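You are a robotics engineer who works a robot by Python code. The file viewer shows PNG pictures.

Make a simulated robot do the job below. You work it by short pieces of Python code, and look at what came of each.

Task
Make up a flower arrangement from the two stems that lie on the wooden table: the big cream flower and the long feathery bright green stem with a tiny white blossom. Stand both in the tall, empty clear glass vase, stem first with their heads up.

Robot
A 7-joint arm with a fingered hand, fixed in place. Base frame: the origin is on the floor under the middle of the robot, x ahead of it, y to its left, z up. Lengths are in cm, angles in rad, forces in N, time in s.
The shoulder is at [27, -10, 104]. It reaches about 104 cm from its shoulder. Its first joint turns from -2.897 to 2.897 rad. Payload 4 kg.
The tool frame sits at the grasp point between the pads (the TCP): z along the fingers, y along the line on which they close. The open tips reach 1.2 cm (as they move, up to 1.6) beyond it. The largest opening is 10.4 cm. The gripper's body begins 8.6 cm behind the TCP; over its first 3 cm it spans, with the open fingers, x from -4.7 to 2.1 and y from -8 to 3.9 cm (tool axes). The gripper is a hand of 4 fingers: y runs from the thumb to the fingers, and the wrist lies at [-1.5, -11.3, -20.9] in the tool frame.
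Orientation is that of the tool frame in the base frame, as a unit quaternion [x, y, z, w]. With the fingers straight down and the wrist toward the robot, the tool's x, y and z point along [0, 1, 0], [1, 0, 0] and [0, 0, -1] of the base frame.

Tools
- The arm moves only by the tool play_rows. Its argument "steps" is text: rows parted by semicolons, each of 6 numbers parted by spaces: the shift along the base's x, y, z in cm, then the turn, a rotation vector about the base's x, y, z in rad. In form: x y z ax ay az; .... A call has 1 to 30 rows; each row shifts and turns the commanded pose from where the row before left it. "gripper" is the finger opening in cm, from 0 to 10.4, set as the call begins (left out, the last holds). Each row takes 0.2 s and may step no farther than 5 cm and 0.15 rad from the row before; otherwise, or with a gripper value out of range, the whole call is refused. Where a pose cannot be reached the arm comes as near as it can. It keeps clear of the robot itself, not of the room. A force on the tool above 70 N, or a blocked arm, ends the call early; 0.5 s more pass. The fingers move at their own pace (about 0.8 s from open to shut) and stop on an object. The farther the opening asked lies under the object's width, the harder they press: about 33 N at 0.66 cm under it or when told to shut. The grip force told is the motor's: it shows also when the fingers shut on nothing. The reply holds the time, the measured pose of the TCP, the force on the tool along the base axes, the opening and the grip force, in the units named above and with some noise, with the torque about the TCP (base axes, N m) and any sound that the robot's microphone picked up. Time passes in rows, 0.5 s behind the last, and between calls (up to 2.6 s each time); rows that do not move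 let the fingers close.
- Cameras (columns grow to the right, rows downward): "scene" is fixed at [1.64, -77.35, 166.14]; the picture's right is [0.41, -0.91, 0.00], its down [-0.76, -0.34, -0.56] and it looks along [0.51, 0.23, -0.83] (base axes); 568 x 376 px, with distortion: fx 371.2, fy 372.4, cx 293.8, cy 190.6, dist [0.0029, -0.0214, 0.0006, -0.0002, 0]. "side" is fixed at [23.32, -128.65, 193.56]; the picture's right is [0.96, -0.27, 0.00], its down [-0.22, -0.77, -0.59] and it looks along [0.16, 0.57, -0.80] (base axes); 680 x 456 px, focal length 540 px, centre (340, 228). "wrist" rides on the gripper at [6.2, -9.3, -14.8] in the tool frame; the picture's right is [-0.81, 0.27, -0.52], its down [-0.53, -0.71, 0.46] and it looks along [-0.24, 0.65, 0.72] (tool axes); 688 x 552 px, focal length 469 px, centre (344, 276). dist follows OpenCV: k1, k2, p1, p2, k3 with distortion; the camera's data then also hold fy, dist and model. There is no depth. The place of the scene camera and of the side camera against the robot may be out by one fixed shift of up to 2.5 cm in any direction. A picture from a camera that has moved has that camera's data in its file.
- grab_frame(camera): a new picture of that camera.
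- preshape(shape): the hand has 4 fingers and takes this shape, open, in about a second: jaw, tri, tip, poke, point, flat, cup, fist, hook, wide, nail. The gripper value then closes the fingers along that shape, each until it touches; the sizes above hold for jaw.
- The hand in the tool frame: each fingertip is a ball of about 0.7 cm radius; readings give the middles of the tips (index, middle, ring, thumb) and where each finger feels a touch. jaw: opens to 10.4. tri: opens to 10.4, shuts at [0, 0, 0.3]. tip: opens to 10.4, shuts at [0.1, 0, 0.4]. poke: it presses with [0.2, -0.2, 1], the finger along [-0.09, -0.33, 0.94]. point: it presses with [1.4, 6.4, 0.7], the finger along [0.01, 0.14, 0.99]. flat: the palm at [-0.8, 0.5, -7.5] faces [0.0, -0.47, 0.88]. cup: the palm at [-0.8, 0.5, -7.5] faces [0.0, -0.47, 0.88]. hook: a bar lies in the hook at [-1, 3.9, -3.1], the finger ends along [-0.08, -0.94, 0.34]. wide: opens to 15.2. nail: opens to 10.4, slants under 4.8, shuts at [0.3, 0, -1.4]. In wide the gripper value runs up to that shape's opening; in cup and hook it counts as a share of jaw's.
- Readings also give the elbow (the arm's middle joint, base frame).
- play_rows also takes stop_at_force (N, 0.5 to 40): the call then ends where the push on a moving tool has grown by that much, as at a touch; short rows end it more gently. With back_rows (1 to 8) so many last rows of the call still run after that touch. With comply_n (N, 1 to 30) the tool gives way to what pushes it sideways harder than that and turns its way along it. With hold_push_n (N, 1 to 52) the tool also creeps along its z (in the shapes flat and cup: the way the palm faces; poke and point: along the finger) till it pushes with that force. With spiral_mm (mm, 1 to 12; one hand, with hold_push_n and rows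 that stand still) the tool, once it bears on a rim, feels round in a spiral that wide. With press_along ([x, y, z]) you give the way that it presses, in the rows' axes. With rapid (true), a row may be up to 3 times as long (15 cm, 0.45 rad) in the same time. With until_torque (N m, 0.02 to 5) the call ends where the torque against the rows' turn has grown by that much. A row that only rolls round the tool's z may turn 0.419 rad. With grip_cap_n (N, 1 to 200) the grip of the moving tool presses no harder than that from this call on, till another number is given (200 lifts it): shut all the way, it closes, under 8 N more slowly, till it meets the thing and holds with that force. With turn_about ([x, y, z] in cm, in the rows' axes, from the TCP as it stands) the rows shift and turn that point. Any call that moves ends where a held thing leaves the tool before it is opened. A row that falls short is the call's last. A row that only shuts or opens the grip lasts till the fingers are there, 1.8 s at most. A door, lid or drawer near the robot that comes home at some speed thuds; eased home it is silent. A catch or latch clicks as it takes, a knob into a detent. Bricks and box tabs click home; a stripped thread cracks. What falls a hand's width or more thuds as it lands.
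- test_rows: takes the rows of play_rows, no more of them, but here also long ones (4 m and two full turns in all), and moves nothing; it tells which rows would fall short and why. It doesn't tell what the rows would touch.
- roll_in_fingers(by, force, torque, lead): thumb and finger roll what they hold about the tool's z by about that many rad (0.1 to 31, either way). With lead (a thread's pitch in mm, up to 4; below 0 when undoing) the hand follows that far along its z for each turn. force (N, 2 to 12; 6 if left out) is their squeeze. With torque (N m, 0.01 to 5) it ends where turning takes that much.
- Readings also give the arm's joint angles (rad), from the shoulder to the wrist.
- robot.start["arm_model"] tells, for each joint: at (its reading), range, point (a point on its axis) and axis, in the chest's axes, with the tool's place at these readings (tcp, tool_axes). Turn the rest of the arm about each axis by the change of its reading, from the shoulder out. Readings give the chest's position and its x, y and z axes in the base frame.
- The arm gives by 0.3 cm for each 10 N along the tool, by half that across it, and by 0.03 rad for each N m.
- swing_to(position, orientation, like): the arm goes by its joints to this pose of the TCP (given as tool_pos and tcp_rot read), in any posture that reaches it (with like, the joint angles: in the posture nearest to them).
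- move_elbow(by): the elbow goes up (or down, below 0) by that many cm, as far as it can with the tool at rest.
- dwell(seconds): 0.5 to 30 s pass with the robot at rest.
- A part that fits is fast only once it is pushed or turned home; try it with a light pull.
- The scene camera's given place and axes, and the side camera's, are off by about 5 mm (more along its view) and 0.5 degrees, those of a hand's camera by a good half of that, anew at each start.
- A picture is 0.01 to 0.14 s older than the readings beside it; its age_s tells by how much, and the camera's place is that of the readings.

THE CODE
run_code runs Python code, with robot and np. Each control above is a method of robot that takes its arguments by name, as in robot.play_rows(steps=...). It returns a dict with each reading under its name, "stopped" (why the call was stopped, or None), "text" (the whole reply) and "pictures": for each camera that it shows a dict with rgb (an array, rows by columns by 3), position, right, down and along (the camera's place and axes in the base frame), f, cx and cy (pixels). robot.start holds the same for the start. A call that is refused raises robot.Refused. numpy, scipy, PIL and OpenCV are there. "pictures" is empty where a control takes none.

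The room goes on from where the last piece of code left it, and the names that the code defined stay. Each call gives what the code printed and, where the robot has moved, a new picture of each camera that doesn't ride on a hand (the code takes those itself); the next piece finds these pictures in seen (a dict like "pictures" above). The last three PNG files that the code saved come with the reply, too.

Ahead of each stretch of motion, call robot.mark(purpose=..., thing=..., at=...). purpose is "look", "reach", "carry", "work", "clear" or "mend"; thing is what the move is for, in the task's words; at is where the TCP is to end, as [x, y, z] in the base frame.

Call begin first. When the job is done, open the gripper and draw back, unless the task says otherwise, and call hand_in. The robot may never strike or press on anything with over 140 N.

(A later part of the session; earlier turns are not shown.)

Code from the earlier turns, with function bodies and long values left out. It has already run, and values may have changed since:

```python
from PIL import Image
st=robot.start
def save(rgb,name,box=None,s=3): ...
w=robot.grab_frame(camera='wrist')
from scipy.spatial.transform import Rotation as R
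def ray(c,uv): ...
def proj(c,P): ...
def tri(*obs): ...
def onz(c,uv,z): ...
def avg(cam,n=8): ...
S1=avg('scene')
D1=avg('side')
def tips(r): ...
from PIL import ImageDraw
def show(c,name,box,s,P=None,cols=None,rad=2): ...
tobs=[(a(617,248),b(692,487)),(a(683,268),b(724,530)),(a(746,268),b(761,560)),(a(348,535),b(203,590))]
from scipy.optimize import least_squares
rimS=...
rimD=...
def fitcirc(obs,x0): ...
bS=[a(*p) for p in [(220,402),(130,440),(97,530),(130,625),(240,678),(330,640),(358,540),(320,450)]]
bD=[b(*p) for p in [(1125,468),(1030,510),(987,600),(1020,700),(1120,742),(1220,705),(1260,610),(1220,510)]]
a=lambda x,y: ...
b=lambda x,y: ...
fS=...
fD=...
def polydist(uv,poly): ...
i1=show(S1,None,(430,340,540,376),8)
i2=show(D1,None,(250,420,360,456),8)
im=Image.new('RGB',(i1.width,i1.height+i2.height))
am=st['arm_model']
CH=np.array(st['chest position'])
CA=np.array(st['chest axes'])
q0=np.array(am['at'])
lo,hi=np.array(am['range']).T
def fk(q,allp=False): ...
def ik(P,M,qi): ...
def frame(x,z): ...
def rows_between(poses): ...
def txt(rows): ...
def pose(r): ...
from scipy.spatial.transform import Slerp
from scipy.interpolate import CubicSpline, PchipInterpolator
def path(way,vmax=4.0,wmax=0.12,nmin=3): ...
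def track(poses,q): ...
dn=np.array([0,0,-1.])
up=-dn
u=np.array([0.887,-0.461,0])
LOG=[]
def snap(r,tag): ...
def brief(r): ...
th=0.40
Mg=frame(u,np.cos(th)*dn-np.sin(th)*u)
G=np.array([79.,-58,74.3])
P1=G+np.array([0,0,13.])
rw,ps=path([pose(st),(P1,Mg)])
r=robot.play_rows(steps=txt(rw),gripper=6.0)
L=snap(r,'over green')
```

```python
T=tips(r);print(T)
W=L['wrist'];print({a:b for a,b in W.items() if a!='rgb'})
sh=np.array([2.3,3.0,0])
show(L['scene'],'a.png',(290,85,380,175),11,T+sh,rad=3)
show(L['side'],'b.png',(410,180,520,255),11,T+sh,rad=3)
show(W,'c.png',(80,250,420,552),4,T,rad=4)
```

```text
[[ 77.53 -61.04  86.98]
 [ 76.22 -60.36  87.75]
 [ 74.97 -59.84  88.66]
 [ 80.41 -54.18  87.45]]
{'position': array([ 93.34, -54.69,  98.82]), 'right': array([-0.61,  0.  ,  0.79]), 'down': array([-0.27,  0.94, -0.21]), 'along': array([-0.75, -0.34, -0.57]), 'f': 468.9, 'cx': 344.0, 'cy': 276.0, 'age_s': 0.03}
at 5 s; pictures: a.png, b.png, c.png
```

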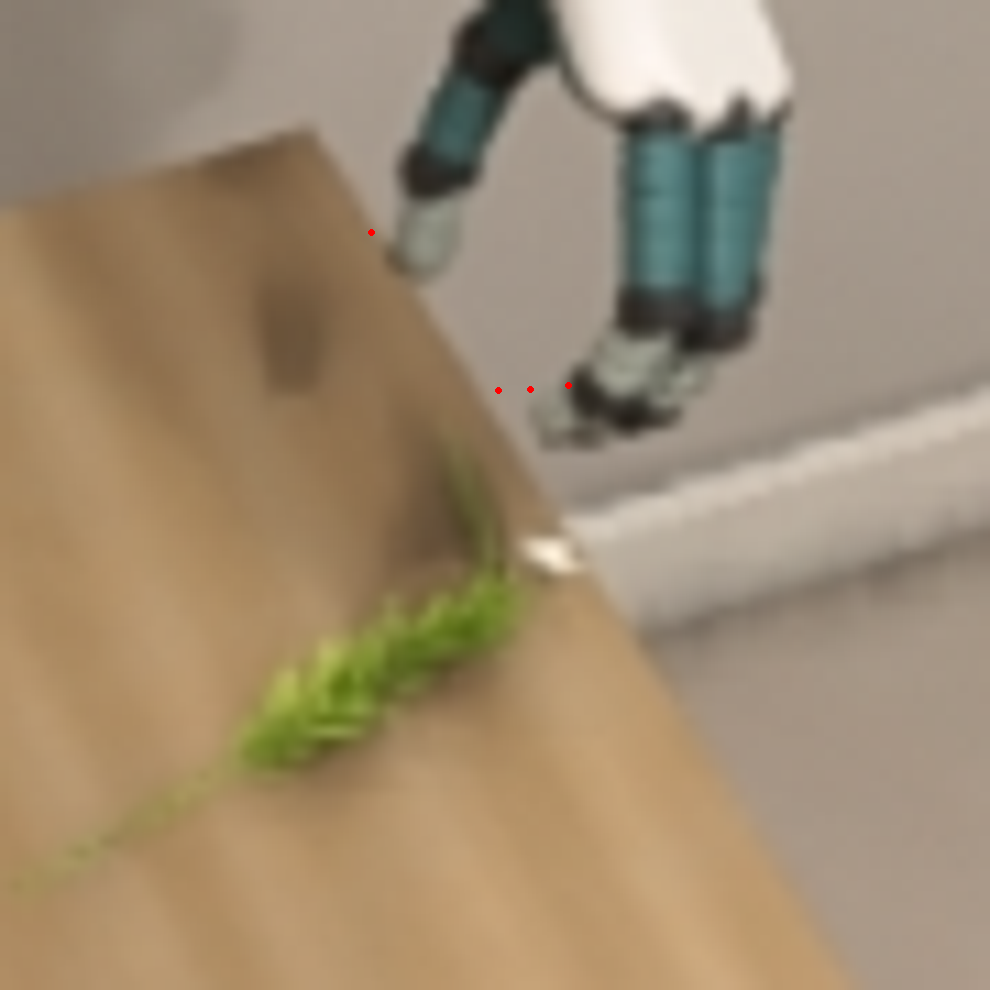

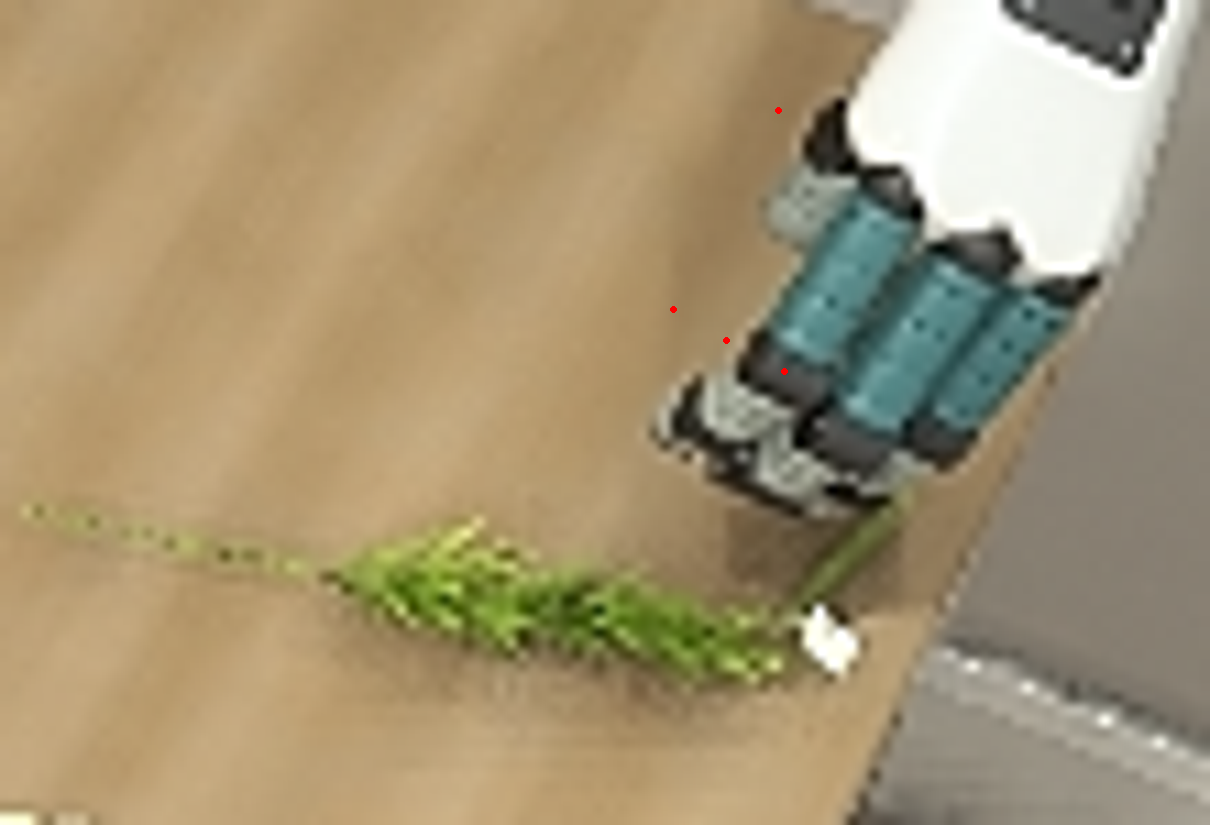

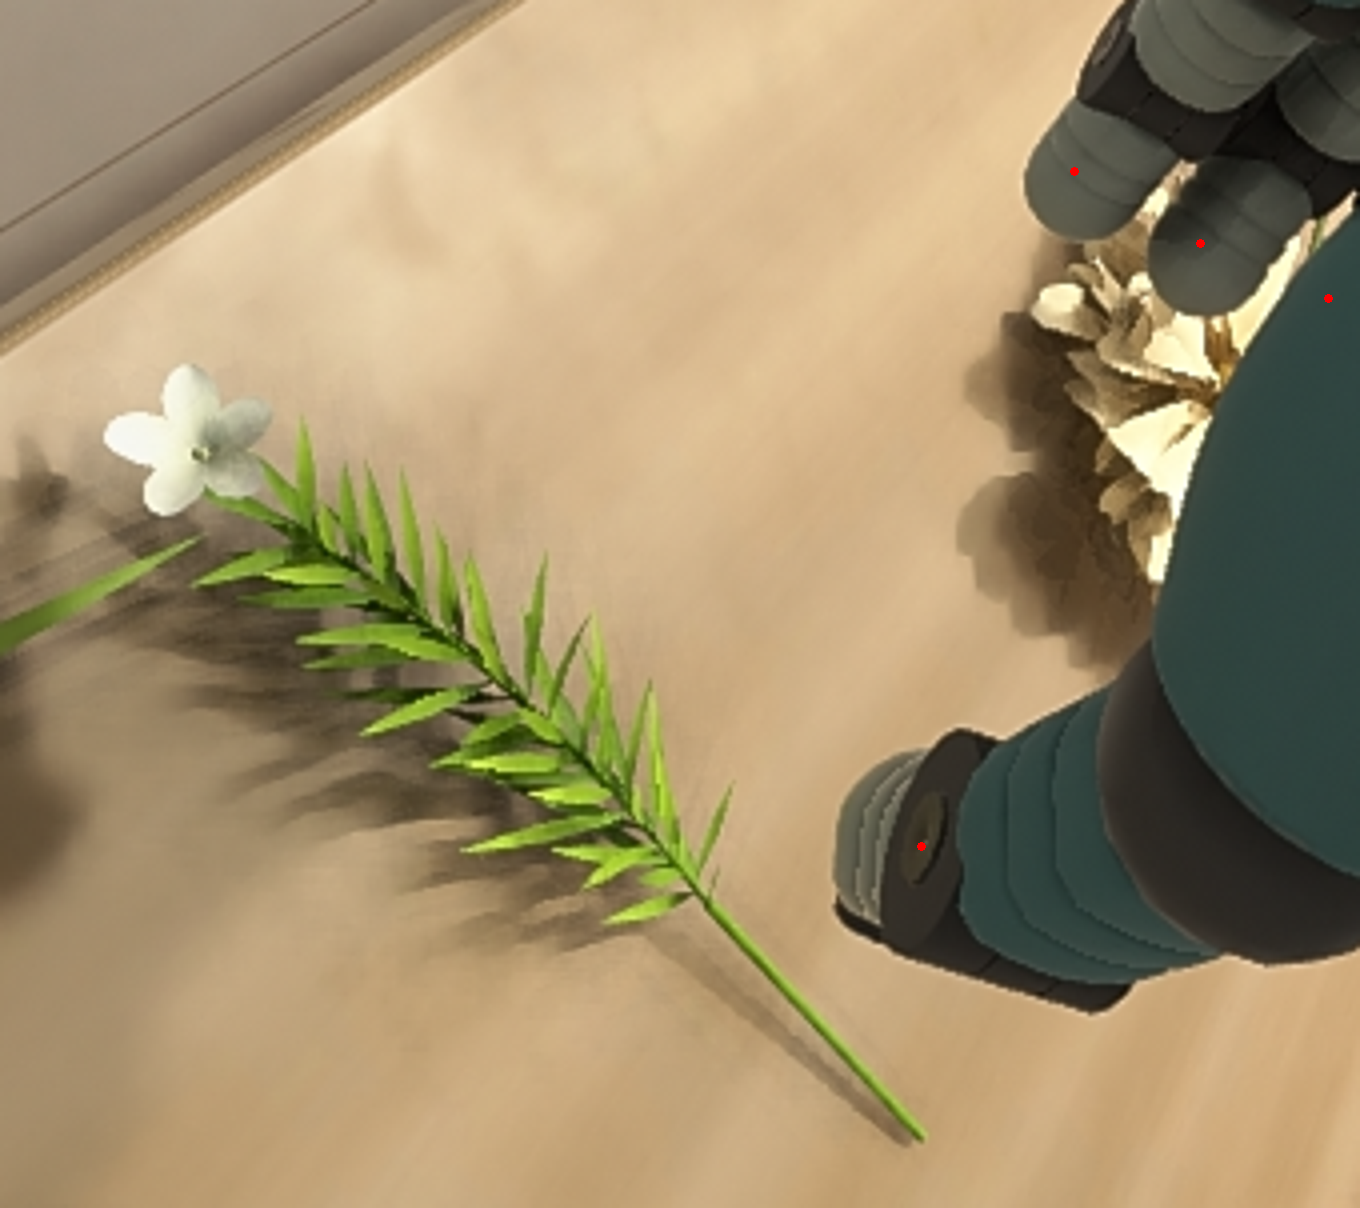

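```python
W0=w['pictures']['wrist']
def mosaic(items,name,s=8,h=22,cols=5):
    n=len(items);rows=(n+cols-1)//cols;z=2*h*s
    im=Image.new('RGB',(cols*z,rows*z))
    for i,(c,uv) in enumerate(items):
        x0=int(round(uv[0]))-h;y0=int(round(uv[1]))-h
        t=show(c,None,(x0,y0,x0+2*h,y0+2*h),s);d=ImageDraw.Draw(t)
        x=(uv[0]+.5-x0)*s;y=(uv[1]+.5-y0)*s
        d.ellipse([x-2,y-2,x+2,y+2],fill='red');d.text((3,3),'%d'%i,fill='blue')
        im.paste(t,((i%cols)*z,(i//cols)*z))
    im.save(name)
show(W,'a.png',(420,380,600,552),6)
show(S1,'b.png',(185,170,285,376),5)
show(D1,'c.png',(180,170,370,350),6)
```

```text
at 5 s; pictures: a.png, b.png, c.png
```

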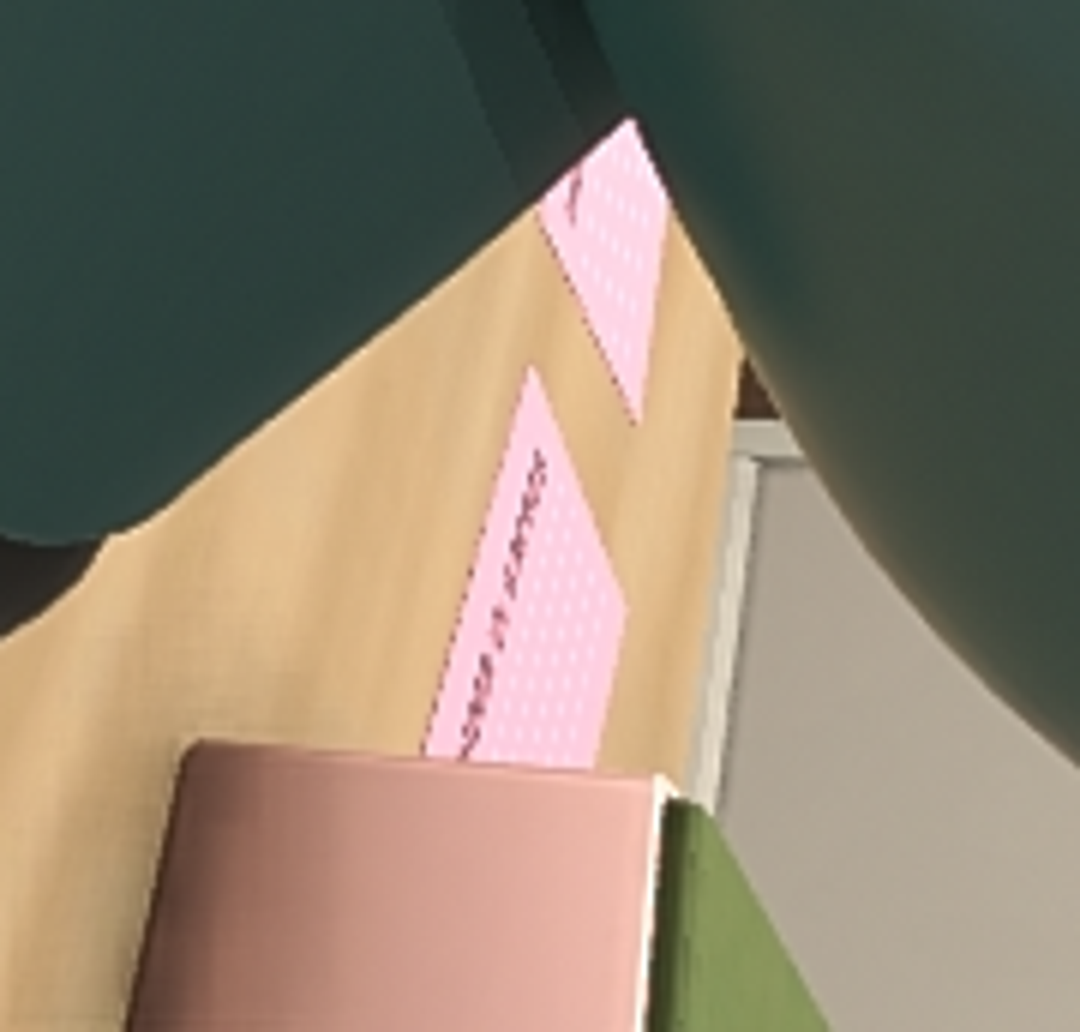

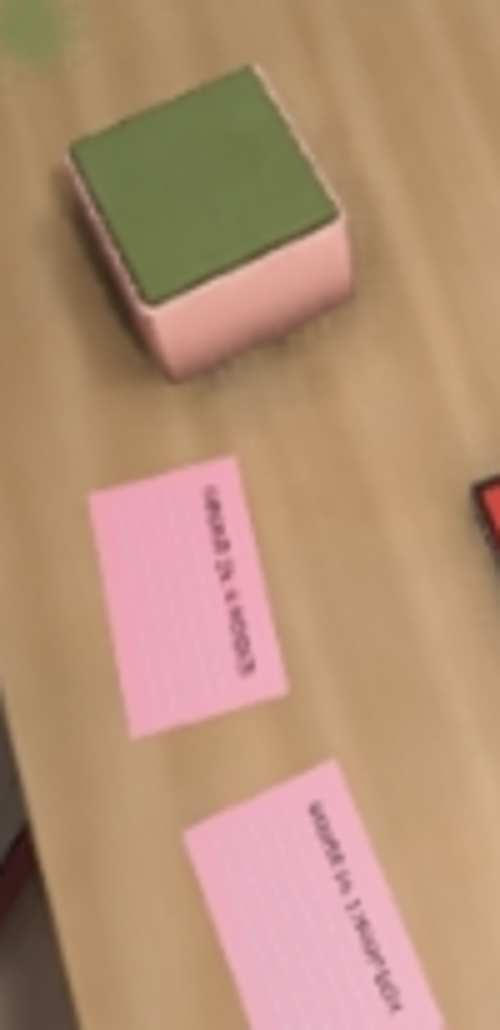

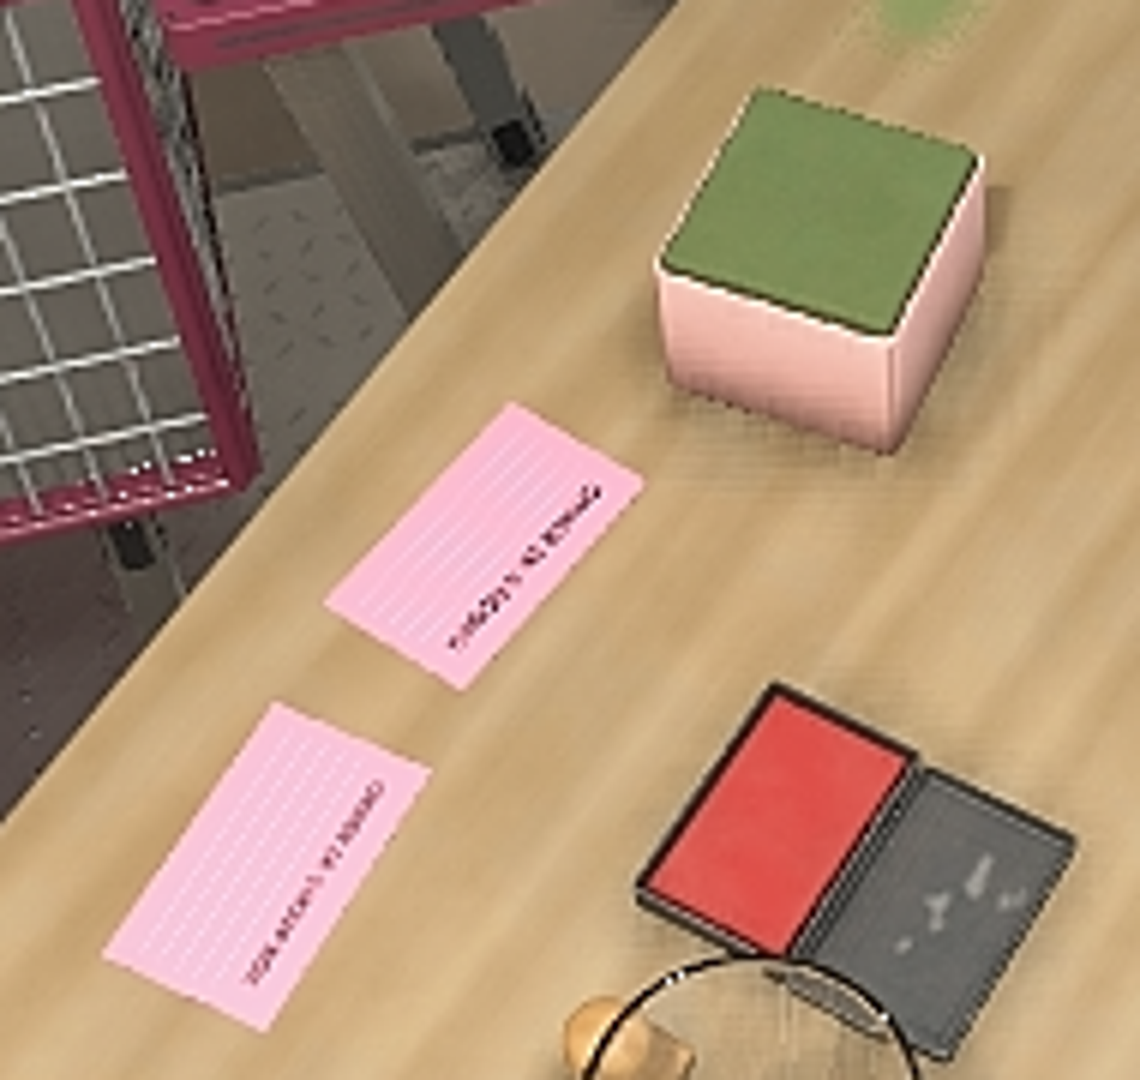

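```python
def C(x0,y0,s): return lambda x,y:np.array([x0+x/s-0.5,y0+y/s-0.5])
CAMS={'S':S1,'D':D1,'W0':W0,'W1':W}
def adj(name,x):
    c=dict(CAMS[name]);A=np.array([c['right'],c['down'],c['along']])
    if name=='S': dp=x[0:3]+x[3:6];rv=x[6:9]
    elif name=='D': dp=x[0:3]+x[9:12];rv=x[12:15]
    else: dp=A.T@x[15:18];rv=A.T@x[18:21]
    A=R.from_rotvec(rv).apply(A);c['right'],c['down'],c['along']=A;c['position']=np.array(c['position'])+dp
    return c
known=[]  # (cam,uv,P,sigma)
T0=tips(st)
for t,(uu,vv) in zip(T0,tobs): known+= [('S',np.array(uu),t,0.9),('D',np.array(vv),t,1.1)]
T1=tips(r)
known+=[('S',C(290,85,11)(424,250),T1[3],0.8),('S',C(290,85,11)(560,420),T1[2],1.2),('D',C(410,180,11)(797,215),T1[3],0.9),('D',C(410,180,11)(682,422),T1[2],1.5)]
cw=C(80,250,4)
known+=[('W1',cw(1082,182),T1[0],1.5),('W1',cw(1207,258),T1[1],1.5)]
c0=C(0,0,1.5)
known+=[('W0',c0(545,393),T0[0],2),('W0',c0(587,421),T0[1],2)]
s5=C(185,170,5);d6=C(180,170,6);w6=C(420,380,6);s4=C(260,100,4);d4=C(260,180,4);s11=C(290,85,11);d11=C(410,180,11);w2=C(0,0,2)
ties={ # name:(obs, height over table or None)
'c1a':([('S',s5(235,456)),('D',d6(648,482))],0.05),
'c1b':([('S',s5(290,692)),('D',d6(463,693)),('W1',w6(530,362))],0.05),
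'c1c':([('S',s5(132,740)),('D',d6(322,602)),('W1',w6(627,605))],0.05),
'c1d':([('S',s5(88,494)),('D',d6(512,400))],0.05),
'c2a':([('S',s5(335,758)),('D',d6(433,770))],0.05),
'c2d':([('S',s5(183,832)),('D',d6(274,700)),('W1',w6(639,430))],0.05),
'tfar':([('S',s11(312,124)),('D',d4(1022,51)),('W0',c0(724,644))],0),
'tnear':([('S',C(0,0,2.4)(352,346)),('D',w2(665,244))],0),
'leaf':([('S',s4(285,99)),('D',d4(931,178)),('W0',c0(767,755))],None),
'gfoot':([('S',s4(130,260)),('D',d11(20,509)),('W1',cw(925,1140))],None),
'blossom':([('S',s11(548,555)),('D',d11(827,640)),('W1',cw(190,440))],None),
'gstart':([('S',s11(235,768)),('D',d11(325,577)),('W1',cw(703,895))],None),
'ffoot':([('S',s4(383,606)),('D',d4(468,607))],None),
'fcentre':([('S',s4(260,380)),('D',d4(581,354))],None),
'p1':([('S',s4(80,670)),('D',d4(197,416))],None),'p2':([('S',s4(281,598)),('D',d4(398,520))],None),
}
def BA():
    names=list(ties)
    X0=[tri(*[(CAMS[c],uv) for c,uv in ties[n][0]])[0] for n in names]
    def f(x):
        cs={k:adj(k,x) for k in CAMS};res=[x[0:3]/1.5,x[3:6]/0.45,x[6:9]/0.007,x[9:12]/0.45,x[12:15]/0.007,x[15:18]/0.25,x[18:21]/0.004]
        for c,uv,P,sg in known: res.append((proj(cs[c],P)[0]-uv)/sg)
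        for i,n in enumerate(names):
            P=x[22+3*i:25+3*i]
            for c,uv in ties[n][0]: res.append((proj(cs[c],P)[0]-uv)/(0.6 if c in 'SD' else 1.5))
            if ties[n][1] is not None: res.append([(P[2]-x[21]-ties[n][1])/0.08])
        return np.concatenate(res)
    s=least_squares(f,np.r_[np.zeros(21),73,np.ravel(X0)],loss='soft_l1',x_scale='jac')
    cov=np.linalg.inv(s.jac.T@s.jac)
    print('cost',s.cost,len(s.fun),'max',np.abs(s.fun).max(),'table',s.x[21],np.sqrt(cov[21,21]))
    print(s.x[0:6],np.degrees(s.x[6:9]),s.x[9:12],np.degrees(s.x[12:15]),s.x[15:18],np.degrees(s.x[18:21]))
    PT={n:s.x[22+3*i:25+3*i] for i,n in enumerate(names)}
    for i,n in enumerate(names): print(n,PT[n],np.sqrt(np.diag(cov)[22+3*i:25+3*i]))
    return s.x,PT
XB,PT=BA()
Sc,Dc=adj('S',XB),adj('D',XB)
print(fitcirc([(Sc,rimS),(Dc,rimD)],[28,-86,96,6]),fitcirc([(Sc,bS),(Dc,bD)],[28,-86,74,4]))
```

```text
cost 38.03090120773681 141 max 16.476381381953463 table 74.18154126524168 0.2653072788717546
[ 0.69  1.07 -2.37  0.18 -0.2  -0.12] [-0.61  0.2  -0.46] [-0.12  0.32 -0.  ] [-0.04  0.11  0.26] [-0.06 -0.1  -0.07] [ 0.06  0.08 -0.06]
c1a [ 31.54 -47.29  74.22] [0.23 0.22 0.28]
c1b [ 21.97 -55.51  74.21] [0.26 0.22 0.27]
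c1c [ 17.   -49.71  74.22] [0.26 0.23 0.27]
c1d [ 26.71 -41.43  74.23] [0.23 0.24 0.28]
c2a [ 20.1  -58.87  74.23] [0.27 0.23 0.28]
c2d [ 14.35 -53.91  74.22] [0.28 0.23 0.27]
tfar [ 97.49 -45.49  74.24] [0.34 0.31 0.29]
tnear [55.37 -3.5  74.18] [0.24 0.35 0.28]
leaf [ 87.19 -53.74  73.81] [0.37 0.19 0.3 ]
gfoot [ 65.64 -48.97  74.69] [0.24 0.16 0.23]
blossom [ 81.61 -58.77  76.41] [0.14 0.1  0.22]
gstart [ 71.53 -53.12  75.12] [0.15 0.12 0.19]
ffoot [ 46.92 -75.58  74.13] [0.29 0.23 0.52]
fcentre [ 58.38 -62.37  76.94] [0.29 0.25 0.51]
p1 [ 34.43 -59.51  75.57] [0.26 0.27 0.54]
p2 [ 44.48 -69.3   74.76] [0.28 0.23 0.52]
(array([ 28.23, -86.16,  95.66,   5.36]), np.float64(0.07123895408358866)) (array([ 28.26, -86.07,  73.83,   3.79]), np.float64(0.05017149613641612))
at 5 s; pictures: none, as the robot has not moved
```

```python
def resid():
    cs={k:adj(k,XB) for k in CAMS}
    for c,uv,P,sg in known: print('known',c,proj(cs[c],P)[0]-uv)
    for n in ties: print(n,[(c,np.round(proj(cs[c],PT[n])[0]-uv,1).tolist()) for c,uv in ties[n][0]])
resid()
show(W0,'a.png',(330,220,600,552),4,np.array([PT['leaf'],PT['tfar'],T0[0],T0[1]]),rad=3)
```

```text
known S [0.11 0.26]
known D [-0.07  0.15]
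known S [ 0.16 -0.22]
known D [0.12 0.19]
known S [0.11 0.  ]
known D [-0.38  0.32]
known S [-0.5   0.06]
known D [-0.32 -0.57]
known S [-0.21 -0.2 ]
known S [ 0.03 -0.38]
known D [-0.48 -0.71]
known D [-0.1 -0.4]
known W1 [-1.2   0.01]
known W1 [-1.14 -1.03]
known W0 [3.06 2.52]
known W0 [ 2.7 -0.1]
c1a [('S', [0.2, -0.1]), ('D', [-0.3, -0.1])]
c1b [('S', [0.1, 0.1]), ('D', [-0.0, -0.4]), ('W1', [0.7, -0.5])]
c1c [('S', [0.0, 0.0]), ('D', [0.1, 0.2]), ('W1', [0.9, 0.6])]
c1d [('S', [0.0, -0.0]), ('D', [-0.1, -0.0])]
c2a [('S', [0.1, -0.0]), ('D', [-0.1, -0.1])]
c2d [('S', [-0.2, -0.1]), ('D', [0.1, 0.1]), ('W1', [0.7, -0.6])]
tfar [('S', [0.6, 0.6]), ('D', [-0.3, 0.4]), ('W0', [-9.1, -24.7])]
tnear [('S', [-0.1, -0.1]), ('D', [0.0, 0.2])]
leaf [('S', [-0.4, -0.2]), ('D', [1.1, 0.0]), ('W0', [-0.5, 3.1])]
gfoot [('S', [-1.0, 0.6]), ('D', [1.4, -0.2]), ('W1', [0.2, -0.4])]
blossom [('S', [0.5, -0.1]), ('D', [-0.5, -0.1]), ('W1', [-0.2, -0.0])]
gstart [('S', [0.2, 0.3]), ('D', [0.2, -0.0]), ('W1', [0.2, 0.4])]
ffoot [('S', [-0.0, -0.1]), ('D', [-0.0, 0.1])]
fcentre [('S', [-0.0, -0.1]), ('D', [-0.0, 0.1])]
p1 [('S', [-0.0, -0.1]), ('D', [-0.1, 0.1])]
p2 [('S', [-0.0, -0.1]), ('D', [-0.1, 0.1])]
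at 5 s; pictures: a.png
```

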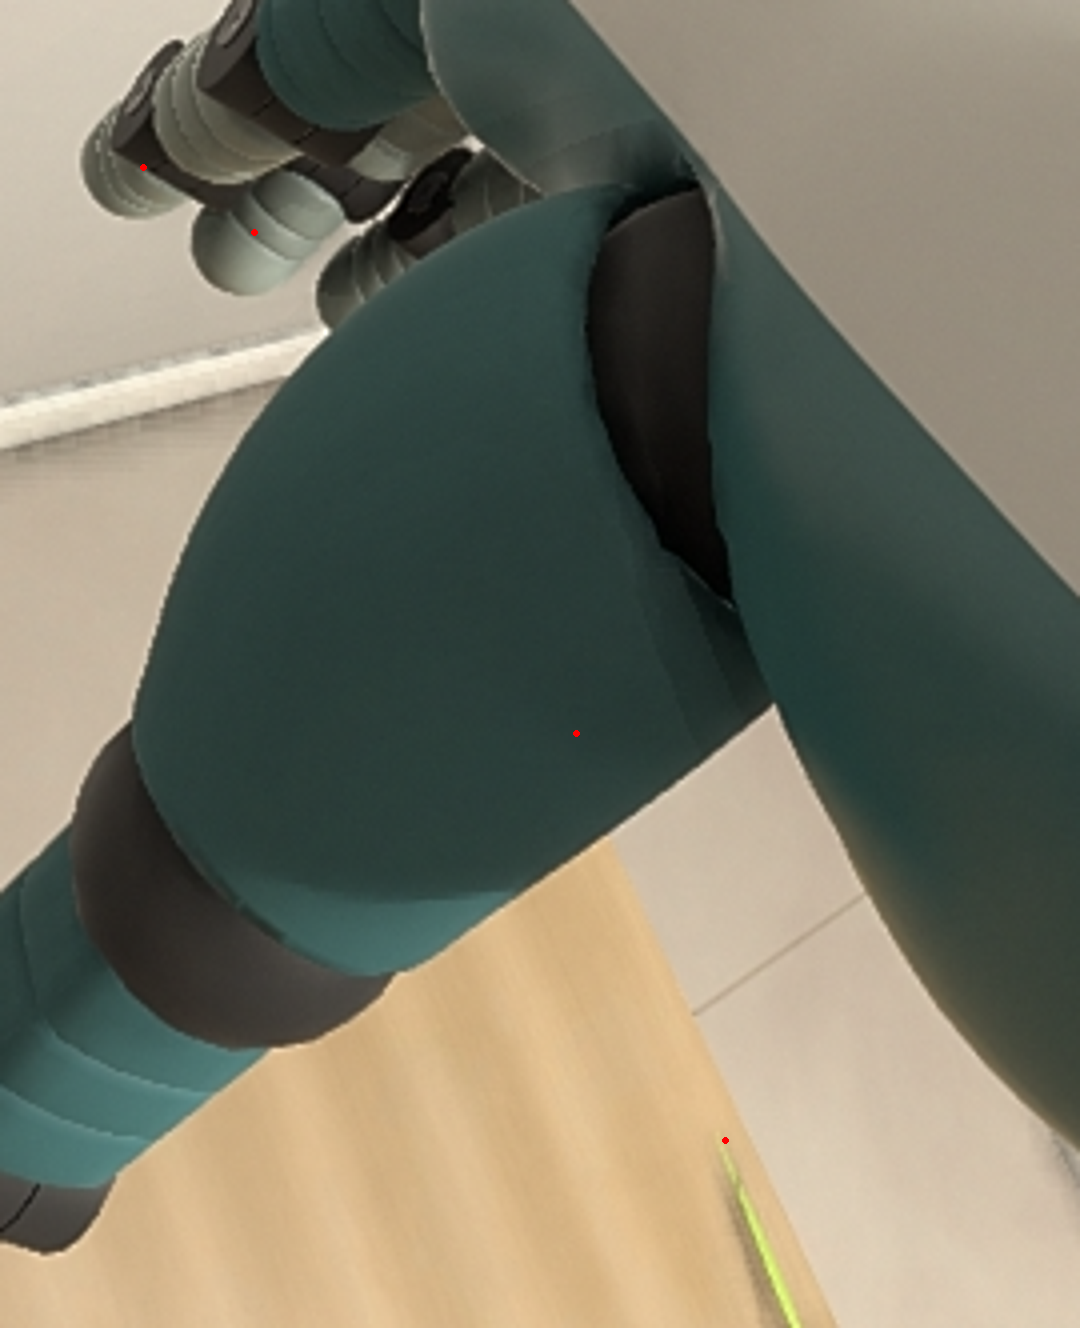

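```python
ties['tfar']=(ties['tfar'][0][:2],0)
XB,PT=BA()
Sc,Dc,Wc=adj('S',XB),adj('D',XB),adj('W1',XB)
print(fitcirc([(Sc,rimS),(Dc,rimD)],[28,-86,96,6]),fitcirc([(Sc,bS),(Dc,bD)],[28,-86,74,4]))
stalkW=[cw(*p) for p in [(925,1140),(815,1020),(703,895),(620,795),(530,705),(450,638),(380,588),(300,532)]]
stalkD=np.array([d11(*p) for p in [(20,509),(170,541),(325,577),(450,595),(580,612),(680,635),(760,655),(800,655)]])
stalkS=np.array([s11(*p) for p in [(0,895),(120,835),(235,768),(320,712),(400,660),(470,625),(515,595)]])
for uv in stalkW:
    zs=np.arange(72,80,0.05)
    e1=[polydist(proj(Dc,onz(Wc,uv,z))[0],stalkD) for z in zs];e2=[polydist(proj(Sc,onz(Wc,uv,z))[0],stalkS) for z in zs]
    print(onz(Wc,uv,zs[np.argmin(e1)]),onz(Wc,uv,zs[np.argmin(e2)]),onz(Wc,uv,75.4))
print('leaf near tip',onz(Wc,cw(203,537),74.2),onz(Wc,cw(0,640),74.2))
```

```text
cost 14.24894049521079 139 max 2.175632130296303 table 73.87533333038832 0.2475083907184067
[ 0.55  1.   -2.56  0.27 -0.21 -0.12] [-0.51  0.12 -0.44] [-0.2   0.33  0.  ] [-0.   -0.05  0.27] [-0.02 -0.12 -0.07] [-0.04 -0.06  0.04]
c1a [ 31.66 -47.14  73.92] [0.23 0.22 0.26]
c1b [ 22.06 -55.39  73.92] [0.25 0.21 0.25]
c1c [ 17.08 -49.59  73.93] [0.26 0.23 0.25]
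c1d [ 26.81 -41.27  73.92] [0.23 0.24 0.26]
c2a [ 20.2  -58.76  73.92] [0.26 0.23 0.26]
c2d [ 14.43 -53.79  73.93] [0.27 0.23 0.25]
tfar [ 98.06 -44.97  73.88] [0.3  0.25 0.26]
tnear [55.56 -3.16 73.88] [0.23 0.35 0.26]
leaf [ 87.23 -53.63  73.76] [0.27 0.18 0.27]
gfoot [ 65.71 -48.93  74.66] [0.23 0.16 0.22]
blossom [ 81.66 -58.75  76.44] [0.14 0.1  0.22]
gstart [ 71.6  -53.09  75.12] [0.15 0.12 0.19]
ffoot [ 47.05 -75.49  73.9 ] [0.29 0.23 0.52]
fcentre [ 58.51 -62.26  76.76] [0.29 0.25 0.51]
p1 [ 34.53 -59.41  75.33] [0.26 0.27 0.53]
p2 [ 44.6  -69.21  74.54] [0.28 0.23 0.52]
(array([ 28.28, -86.12,  95.46,   5.36]), np.float64(0.0737278270995922)) (array([ 28.37, -86.  ,  73.56,   3.79]), np.float64(0.050014400467096244))
[ 65.54 -48.88  74.5 ] [ 65.71 -48.92  74.65] [ 66.57 -49.1   75.4 ]
[ 68.75 -51.08  74.85] [ 68.75 -51.08  74.85] [ 69.31 -51.17  75.4 ]
[ 71.64 -53.13  75.15] [ 71.78 -53.14  75.3 ] [ 71.87 -53.14  75.4 ]
[ 73.86 -54.61  75.65] [ 74.03 -54.61  75.85] [ 73.65 -54.61  75.4 ]
[ 75.86 -55.83  75.95] [ 76.01 -55.82  76.15] [ 75.44 -55.85  75.4 ]
[ 77.36 -56.66  76.05] [ 77.4  -56.65  76.1 ] [ 76.91 -56.71  75.4 ]
[ 78.47 -57.25  75.95] [ 78.47 -57.25  75.95] [ 78.11 -57.31  75.4 ]
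[ 79.64 -57.89  75.8 ] [ 79.7  -57.88  75.9 ] [ 79.4  -57.94  75.4 ]
leaf near tip [ 80.09 -57.91  74.2 ] [ 82.46 -56.46  74.2 ]
at 5 s; pictures: none, as the robot has not moved
```

```python
G=np.array([77.7,-56.85,76.05])
rw,ps=path([pose(r),(G,Mg)],vmax=2.2)
robot.mark(purpose='reach',thing='long feathery bright green stem',at=G.tolist())
r=robot.play_rows(steps=txt(rw));brief(r)
L=snap(r,'at green');W=L['wrist'];CAMS['W2']=W
Wc2=adj('W2',XB)
stalk=np.array([PT['gfoot'],[68.75,-51.08,74.85],PT['gstart'],[73.9,-54.61,75.7],[75.9,-55.83,76.0],[77.38,-56.66,76.05],[78.47,-57.25,75.95],[79.66,-57.89,75.85],PT['blossom']])
show(Wc2,'a.png',(100,200,540,552),3,np.r_[stalk,tips(r)],rad=3)
```

```text
time: 6.8
tool_pos: [77.86, -57.15, 76.09]
tcp_rot: [0.952, -0.232, -0.195, -0.047]
contact_force: [0.2, -0.4, -0.6]
torque: [0.02, 0.0, 0.02]
gripper_width: 5.93
grasp_force: 0.1
shape: jaw
fingertips: [[0.58, 3.67, 0.44], [-1.08, 3.68, 0.31], [-2.68, 3.79, 0.01], [-0.16, -3.74, 0.24]]
joint angles: [0.354, 1.262, -0.499, 0.997, -0.229, 1.23, 1.431]
elbow: [65.19, -26.25, 113.57]
joints allow a turn about the tool's z of: [0.524, -2.793]
chest position: [27.19, -0.21, 103.93]
chest axes: [[1.0, 0.0, -0.002], [0.0, 1.0, 0.0018], [0.002, -0.0018, 1.0]]
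at 7 s; pictures: scene, side, a.png
```

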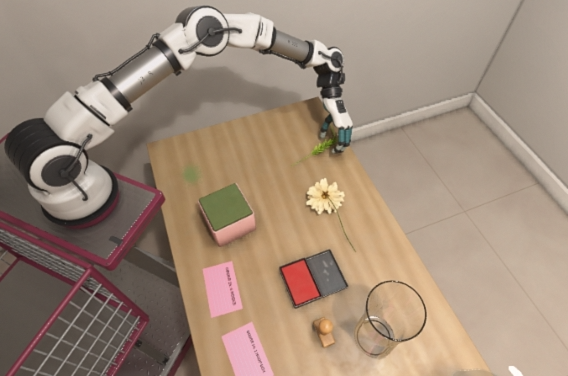

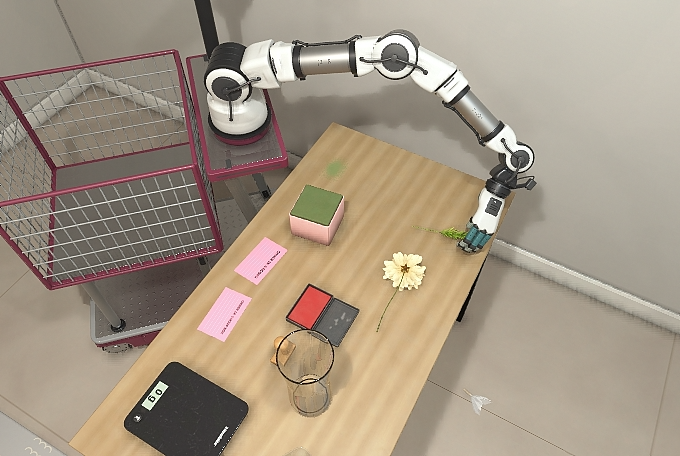

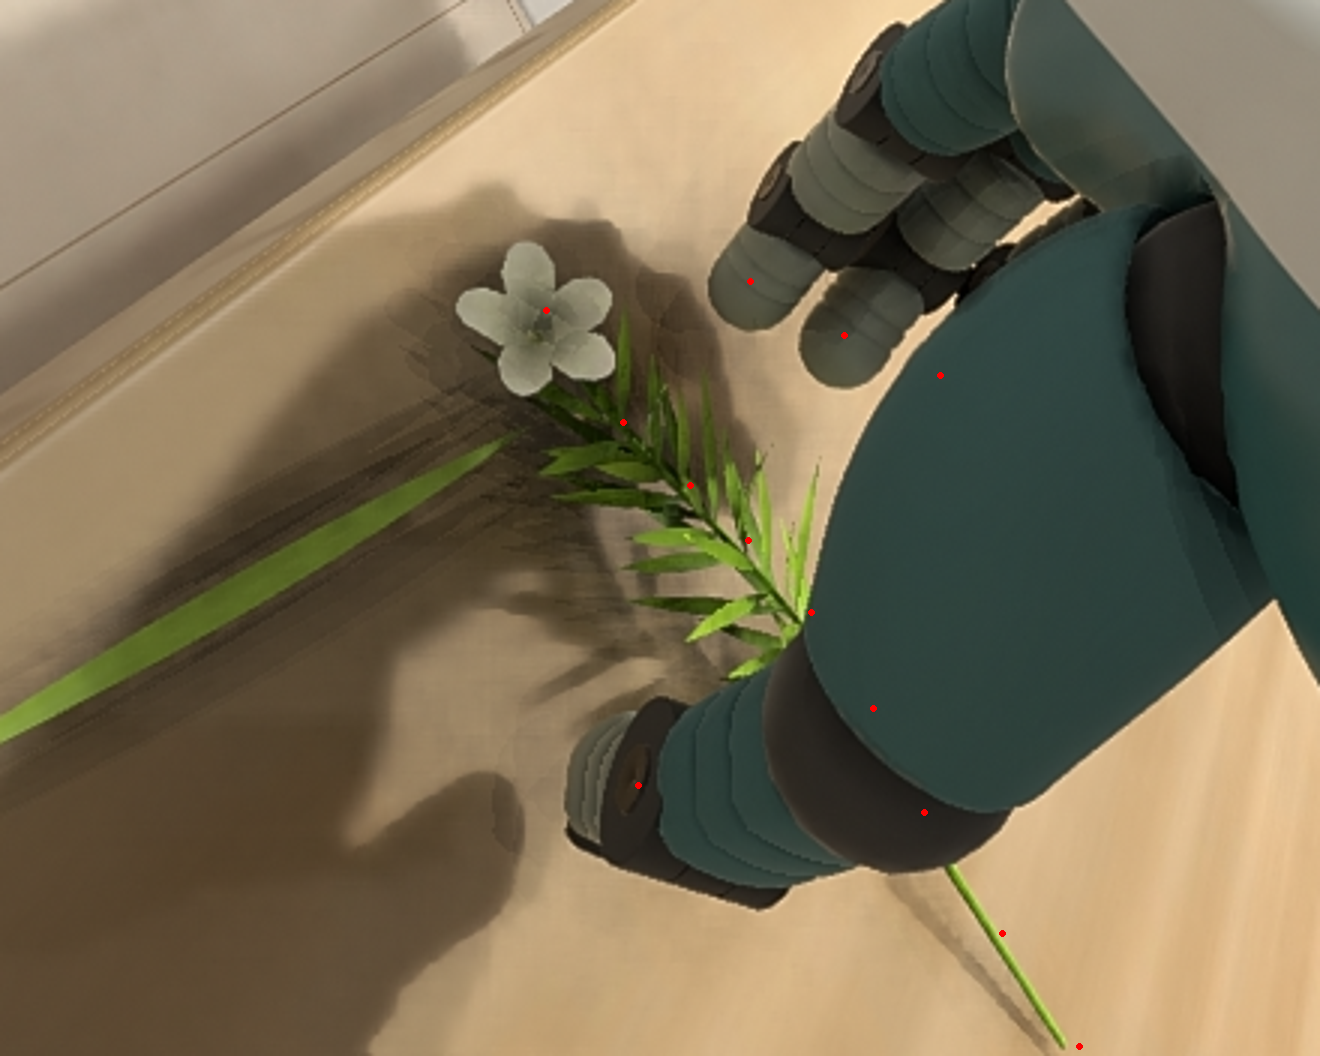

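```python
c3=C(100,200,3)
ties['gfoot'][0].append(('W2',c3(1065,1049)));ties['blossom'][0].append(('W2',c3(536,318)))
ties['leafnear']=([('W1',cw(205,536)),('W2',c3(517,433))],None)
ties['lf1']=([('W1',cw(303,416)),('W2',c3(625,308))],None)
ties['lf2']=([('W1',cw(359,736)),('W2',c3(685,642))],None)
XB,PT=BA()
Wc,Wc2=adj('W1',XB),adj('W2',XB)
st2=np.array([c3(*p) for p in [(590,408),(625,440),(662,473),(705,520),(755,570),(800,622)]])
p_,M_=pose(r)
for uv in stalkW[4:]:
    zs=np.arange(72,80,0.05);e=[polydist(proj(Wc2,onz(Wc,uv,z))[0],st2) for z in zs]
    P=onz(Wc,uv,zs[np.argmin(e)]);print(P,min(e),M_.T@(P-p_))
print(tips(r))
```

```text
cost 15.956343866580692 155 max 2.162106663936356 table 73.85126838114624 0.25112747217517695
[ 0.5   1.05 -2.5   0.26 -0.19 -0.13] [-0.5   0.16 -0.51] [-0.2   0.31  0.01] [-0.   -0.01  0.21] [ 0.   -0.17 -0.26] [-0.14 -0.15 -0.05]
c1a [ 31.6  -47.06  73.9 ] [0.23 0.22 0.26]
c1b [ 21.97 -55.3   73.9 ] [0.25 0.21 0.25]
c1c [ 17.01 -49.48  73.91] [0.25 0.23 0.26]
c1d [ 26.75 -41.18  73.9 ] [0.23 0.23 0.26]
c2a [ 20.11 -58.67  73.9 ] [0.26 0.23 0.26]
c2d [ 14.34 -53.69  73.9 ] [0.27 0.23 0.26]
tfar [ 98.   -44.99  73.85] [0.3  0.25 0.26]
tnear [55.55 -3.09 73.86] [0.23 0.35 0.26]
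leaf [ 87.13 -53.66  73.78] [0.26 0.18 0.27]
gfoot [ 65.61 -48.76  74.43] [0.24 0.13 0.17]
blossom [ 81.68 -58.7   76.27] [0.14 0.09 0.14]
gstart [ 71.58 -53.    75.02] [0.15 0.12 0.17]
ffoot [ 46.96 -75.45  73.86] [0.28 0.22 0.52]
fcentre [ 58.45 -62.23  76.71] [0.29 0.25 0.5 ]
p1 [ 34.46 -59.34  75.3 ] [0.26 0.27 0.53]
p2 [ 44.52 -69.16  74.49] [0.27 0.23 0.52]
leafnear [ 80.47 -57.76  74.77] [0.27 0.11 0.3 ]
lf1 [ 80.16 -59.19  76.24] [0.27 0.12 0.26]
lf2 [ 78.66 -55.28  76.01] [0.28 0.09 0.26]
[ 75.67 -55.76  75.6 ] 0.134475703808922 [-2.19 -0.23  1.47]
[ 77.06 -56.63  75.5 ] 0.15323361290419407 [-0.64 -0.1   0.91]
[ 78.33 -57.22  75.6 ] 0.16170913723023636 [ 0.61 -0.16  0.27]
[ 79.59 -57.85  75.55] 0.14108689130614988 [ 1.93 -0.17 -0.24]
[[ 76.49 -60.58  75.46]
 [ 75.18 -59.9   76.23]
 [ 73.93 -59.38  77.14]
 [ 79.37 -53.72  75.93]]
at 7 s; pictures: none, as the robot has not moved
```

```python
robot.mark(purpose='reach',thing='long feathery bright green stem',at=[77.9,-57.05,75.6])
r=robot.play_rows(steps='0.04 0.08 -0.45 0 0 0; 0 0 0 0 0 0; 0 0 0 0 0 0; 0 0 0 0 0 0; 0 0 0 0 0 0',gripper=0,grip_cap_n=9);brief(r)
L=snap(r,'green gripped');CAMS['W3']=L['wrist']
show(adj('W3',XB),'a.png',(100,200,540,552),3,tips(r),rad=3)
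```

```text
time: 8.3
tool_pos: [77.94, -57.0, 75.57]
tcp_rot: [0.952, -0.232, -0.195, -0.047]
contact_force: [0.2, 0.9, -0.3]
mean force: [-0.21, -0.04, -0.02]
torque: [-0.03, -0.02, 0.04]
gripper_width: 1.89
grasp_force: 0.0
shape: jaw
fingertips: [[0.58, 1.34, 0.37], [-1.1, 1.56, 0.32], [-2.71, 1.48, 0.09], [0.01, -1.98, 0.29]]
joint angles: [0.353, 1.269, -0.497, 0.995, -0.227, 1.227, 1.436]
elbow: [65.09, -26.18, 113.44]
joints allow a turn about the tool's z of: [0.524, -2.793]
chest position: [27.19, -0.21, 103.93]
chest axes: [[1.0, 0.0, -0.002], [0.0, 1.0, 0.0018], [0.002, -0.0018, 1.0]]
at 8 s; pictures: scene, side, a.png
```

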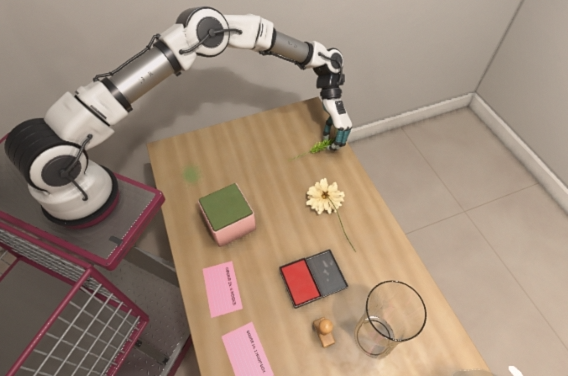

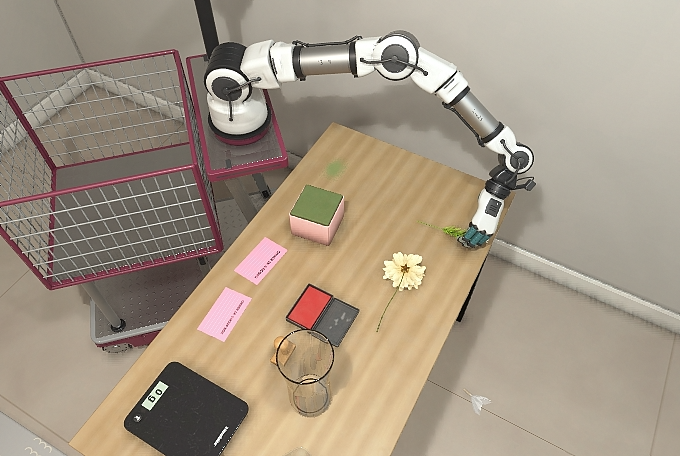

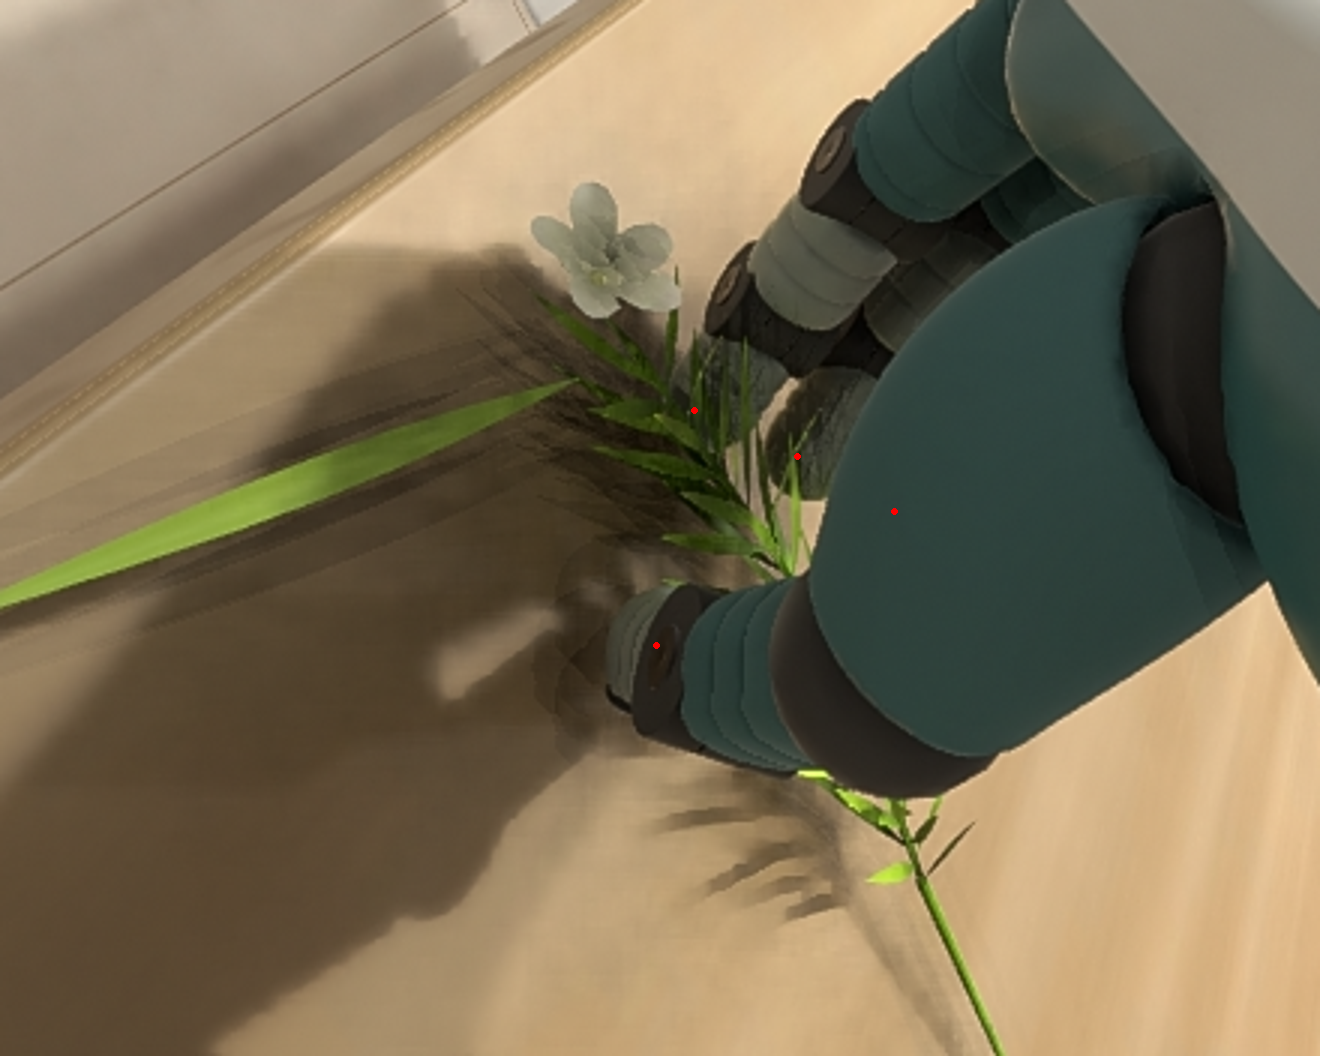

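```python
r=robot.dwell(seconds=0.8);brief(r)
L=snap(r,'green gripped2');CAMS['W4']=L['wrist']
show(adj('W4',XB),'a.png',(0,200,540,552),2.6,tips(r),rad=3)
i1=show(L['scene'],None,(290,110,370,180),9);i2=show(L['side'],None,(410,195,510,265),9)
im=Image.new('RGB',(i1.width+i2.width,i1.height));im.paste(i1,(0,0));im.paste(i2,(i1.width,0));im.save('c.png')
```

```text
time: 9.1
tool_pos: [77.94, -57.0, 75.57]
tcp_rot: [0.952, -0.232, -0.195, -0.047]
contact_force: [0.5, 0.6, 0.3]
mean force: [0.25, 0.27, -0.02]
torque: [-0.02, 0.03, -0.01]
gripper_width: 1.37
grasp_force: 8.9
shape: jaw
fingertips: [[0.58, 1.0, 0.34], [-1.06, 1.3, 0.41], [-2.82, 0.98, 0.15], [0.09, -1.36, 0.22]]
touch: [[0.58, 1.37, -1.29], [-1.22, 1.2, -0.2], [-2.64, 0.65, 0.07], [-0.13, -1.83, -1.79]]
joint angles: [0.353, 1.269, -0.497, 0.995, -0.227, 1.227, 1.436]
elbow: [65.09, -26.18, 113.44]
chest position: [27.19, -0.21, 103.93]
chest axes: [[1.0, 0.0, -0.002], [0.0, 1.0, 0.0018], [0.002, -0.0018, 1.0]]
at 9 s; pictures: scene, side, a.png, c.png
```

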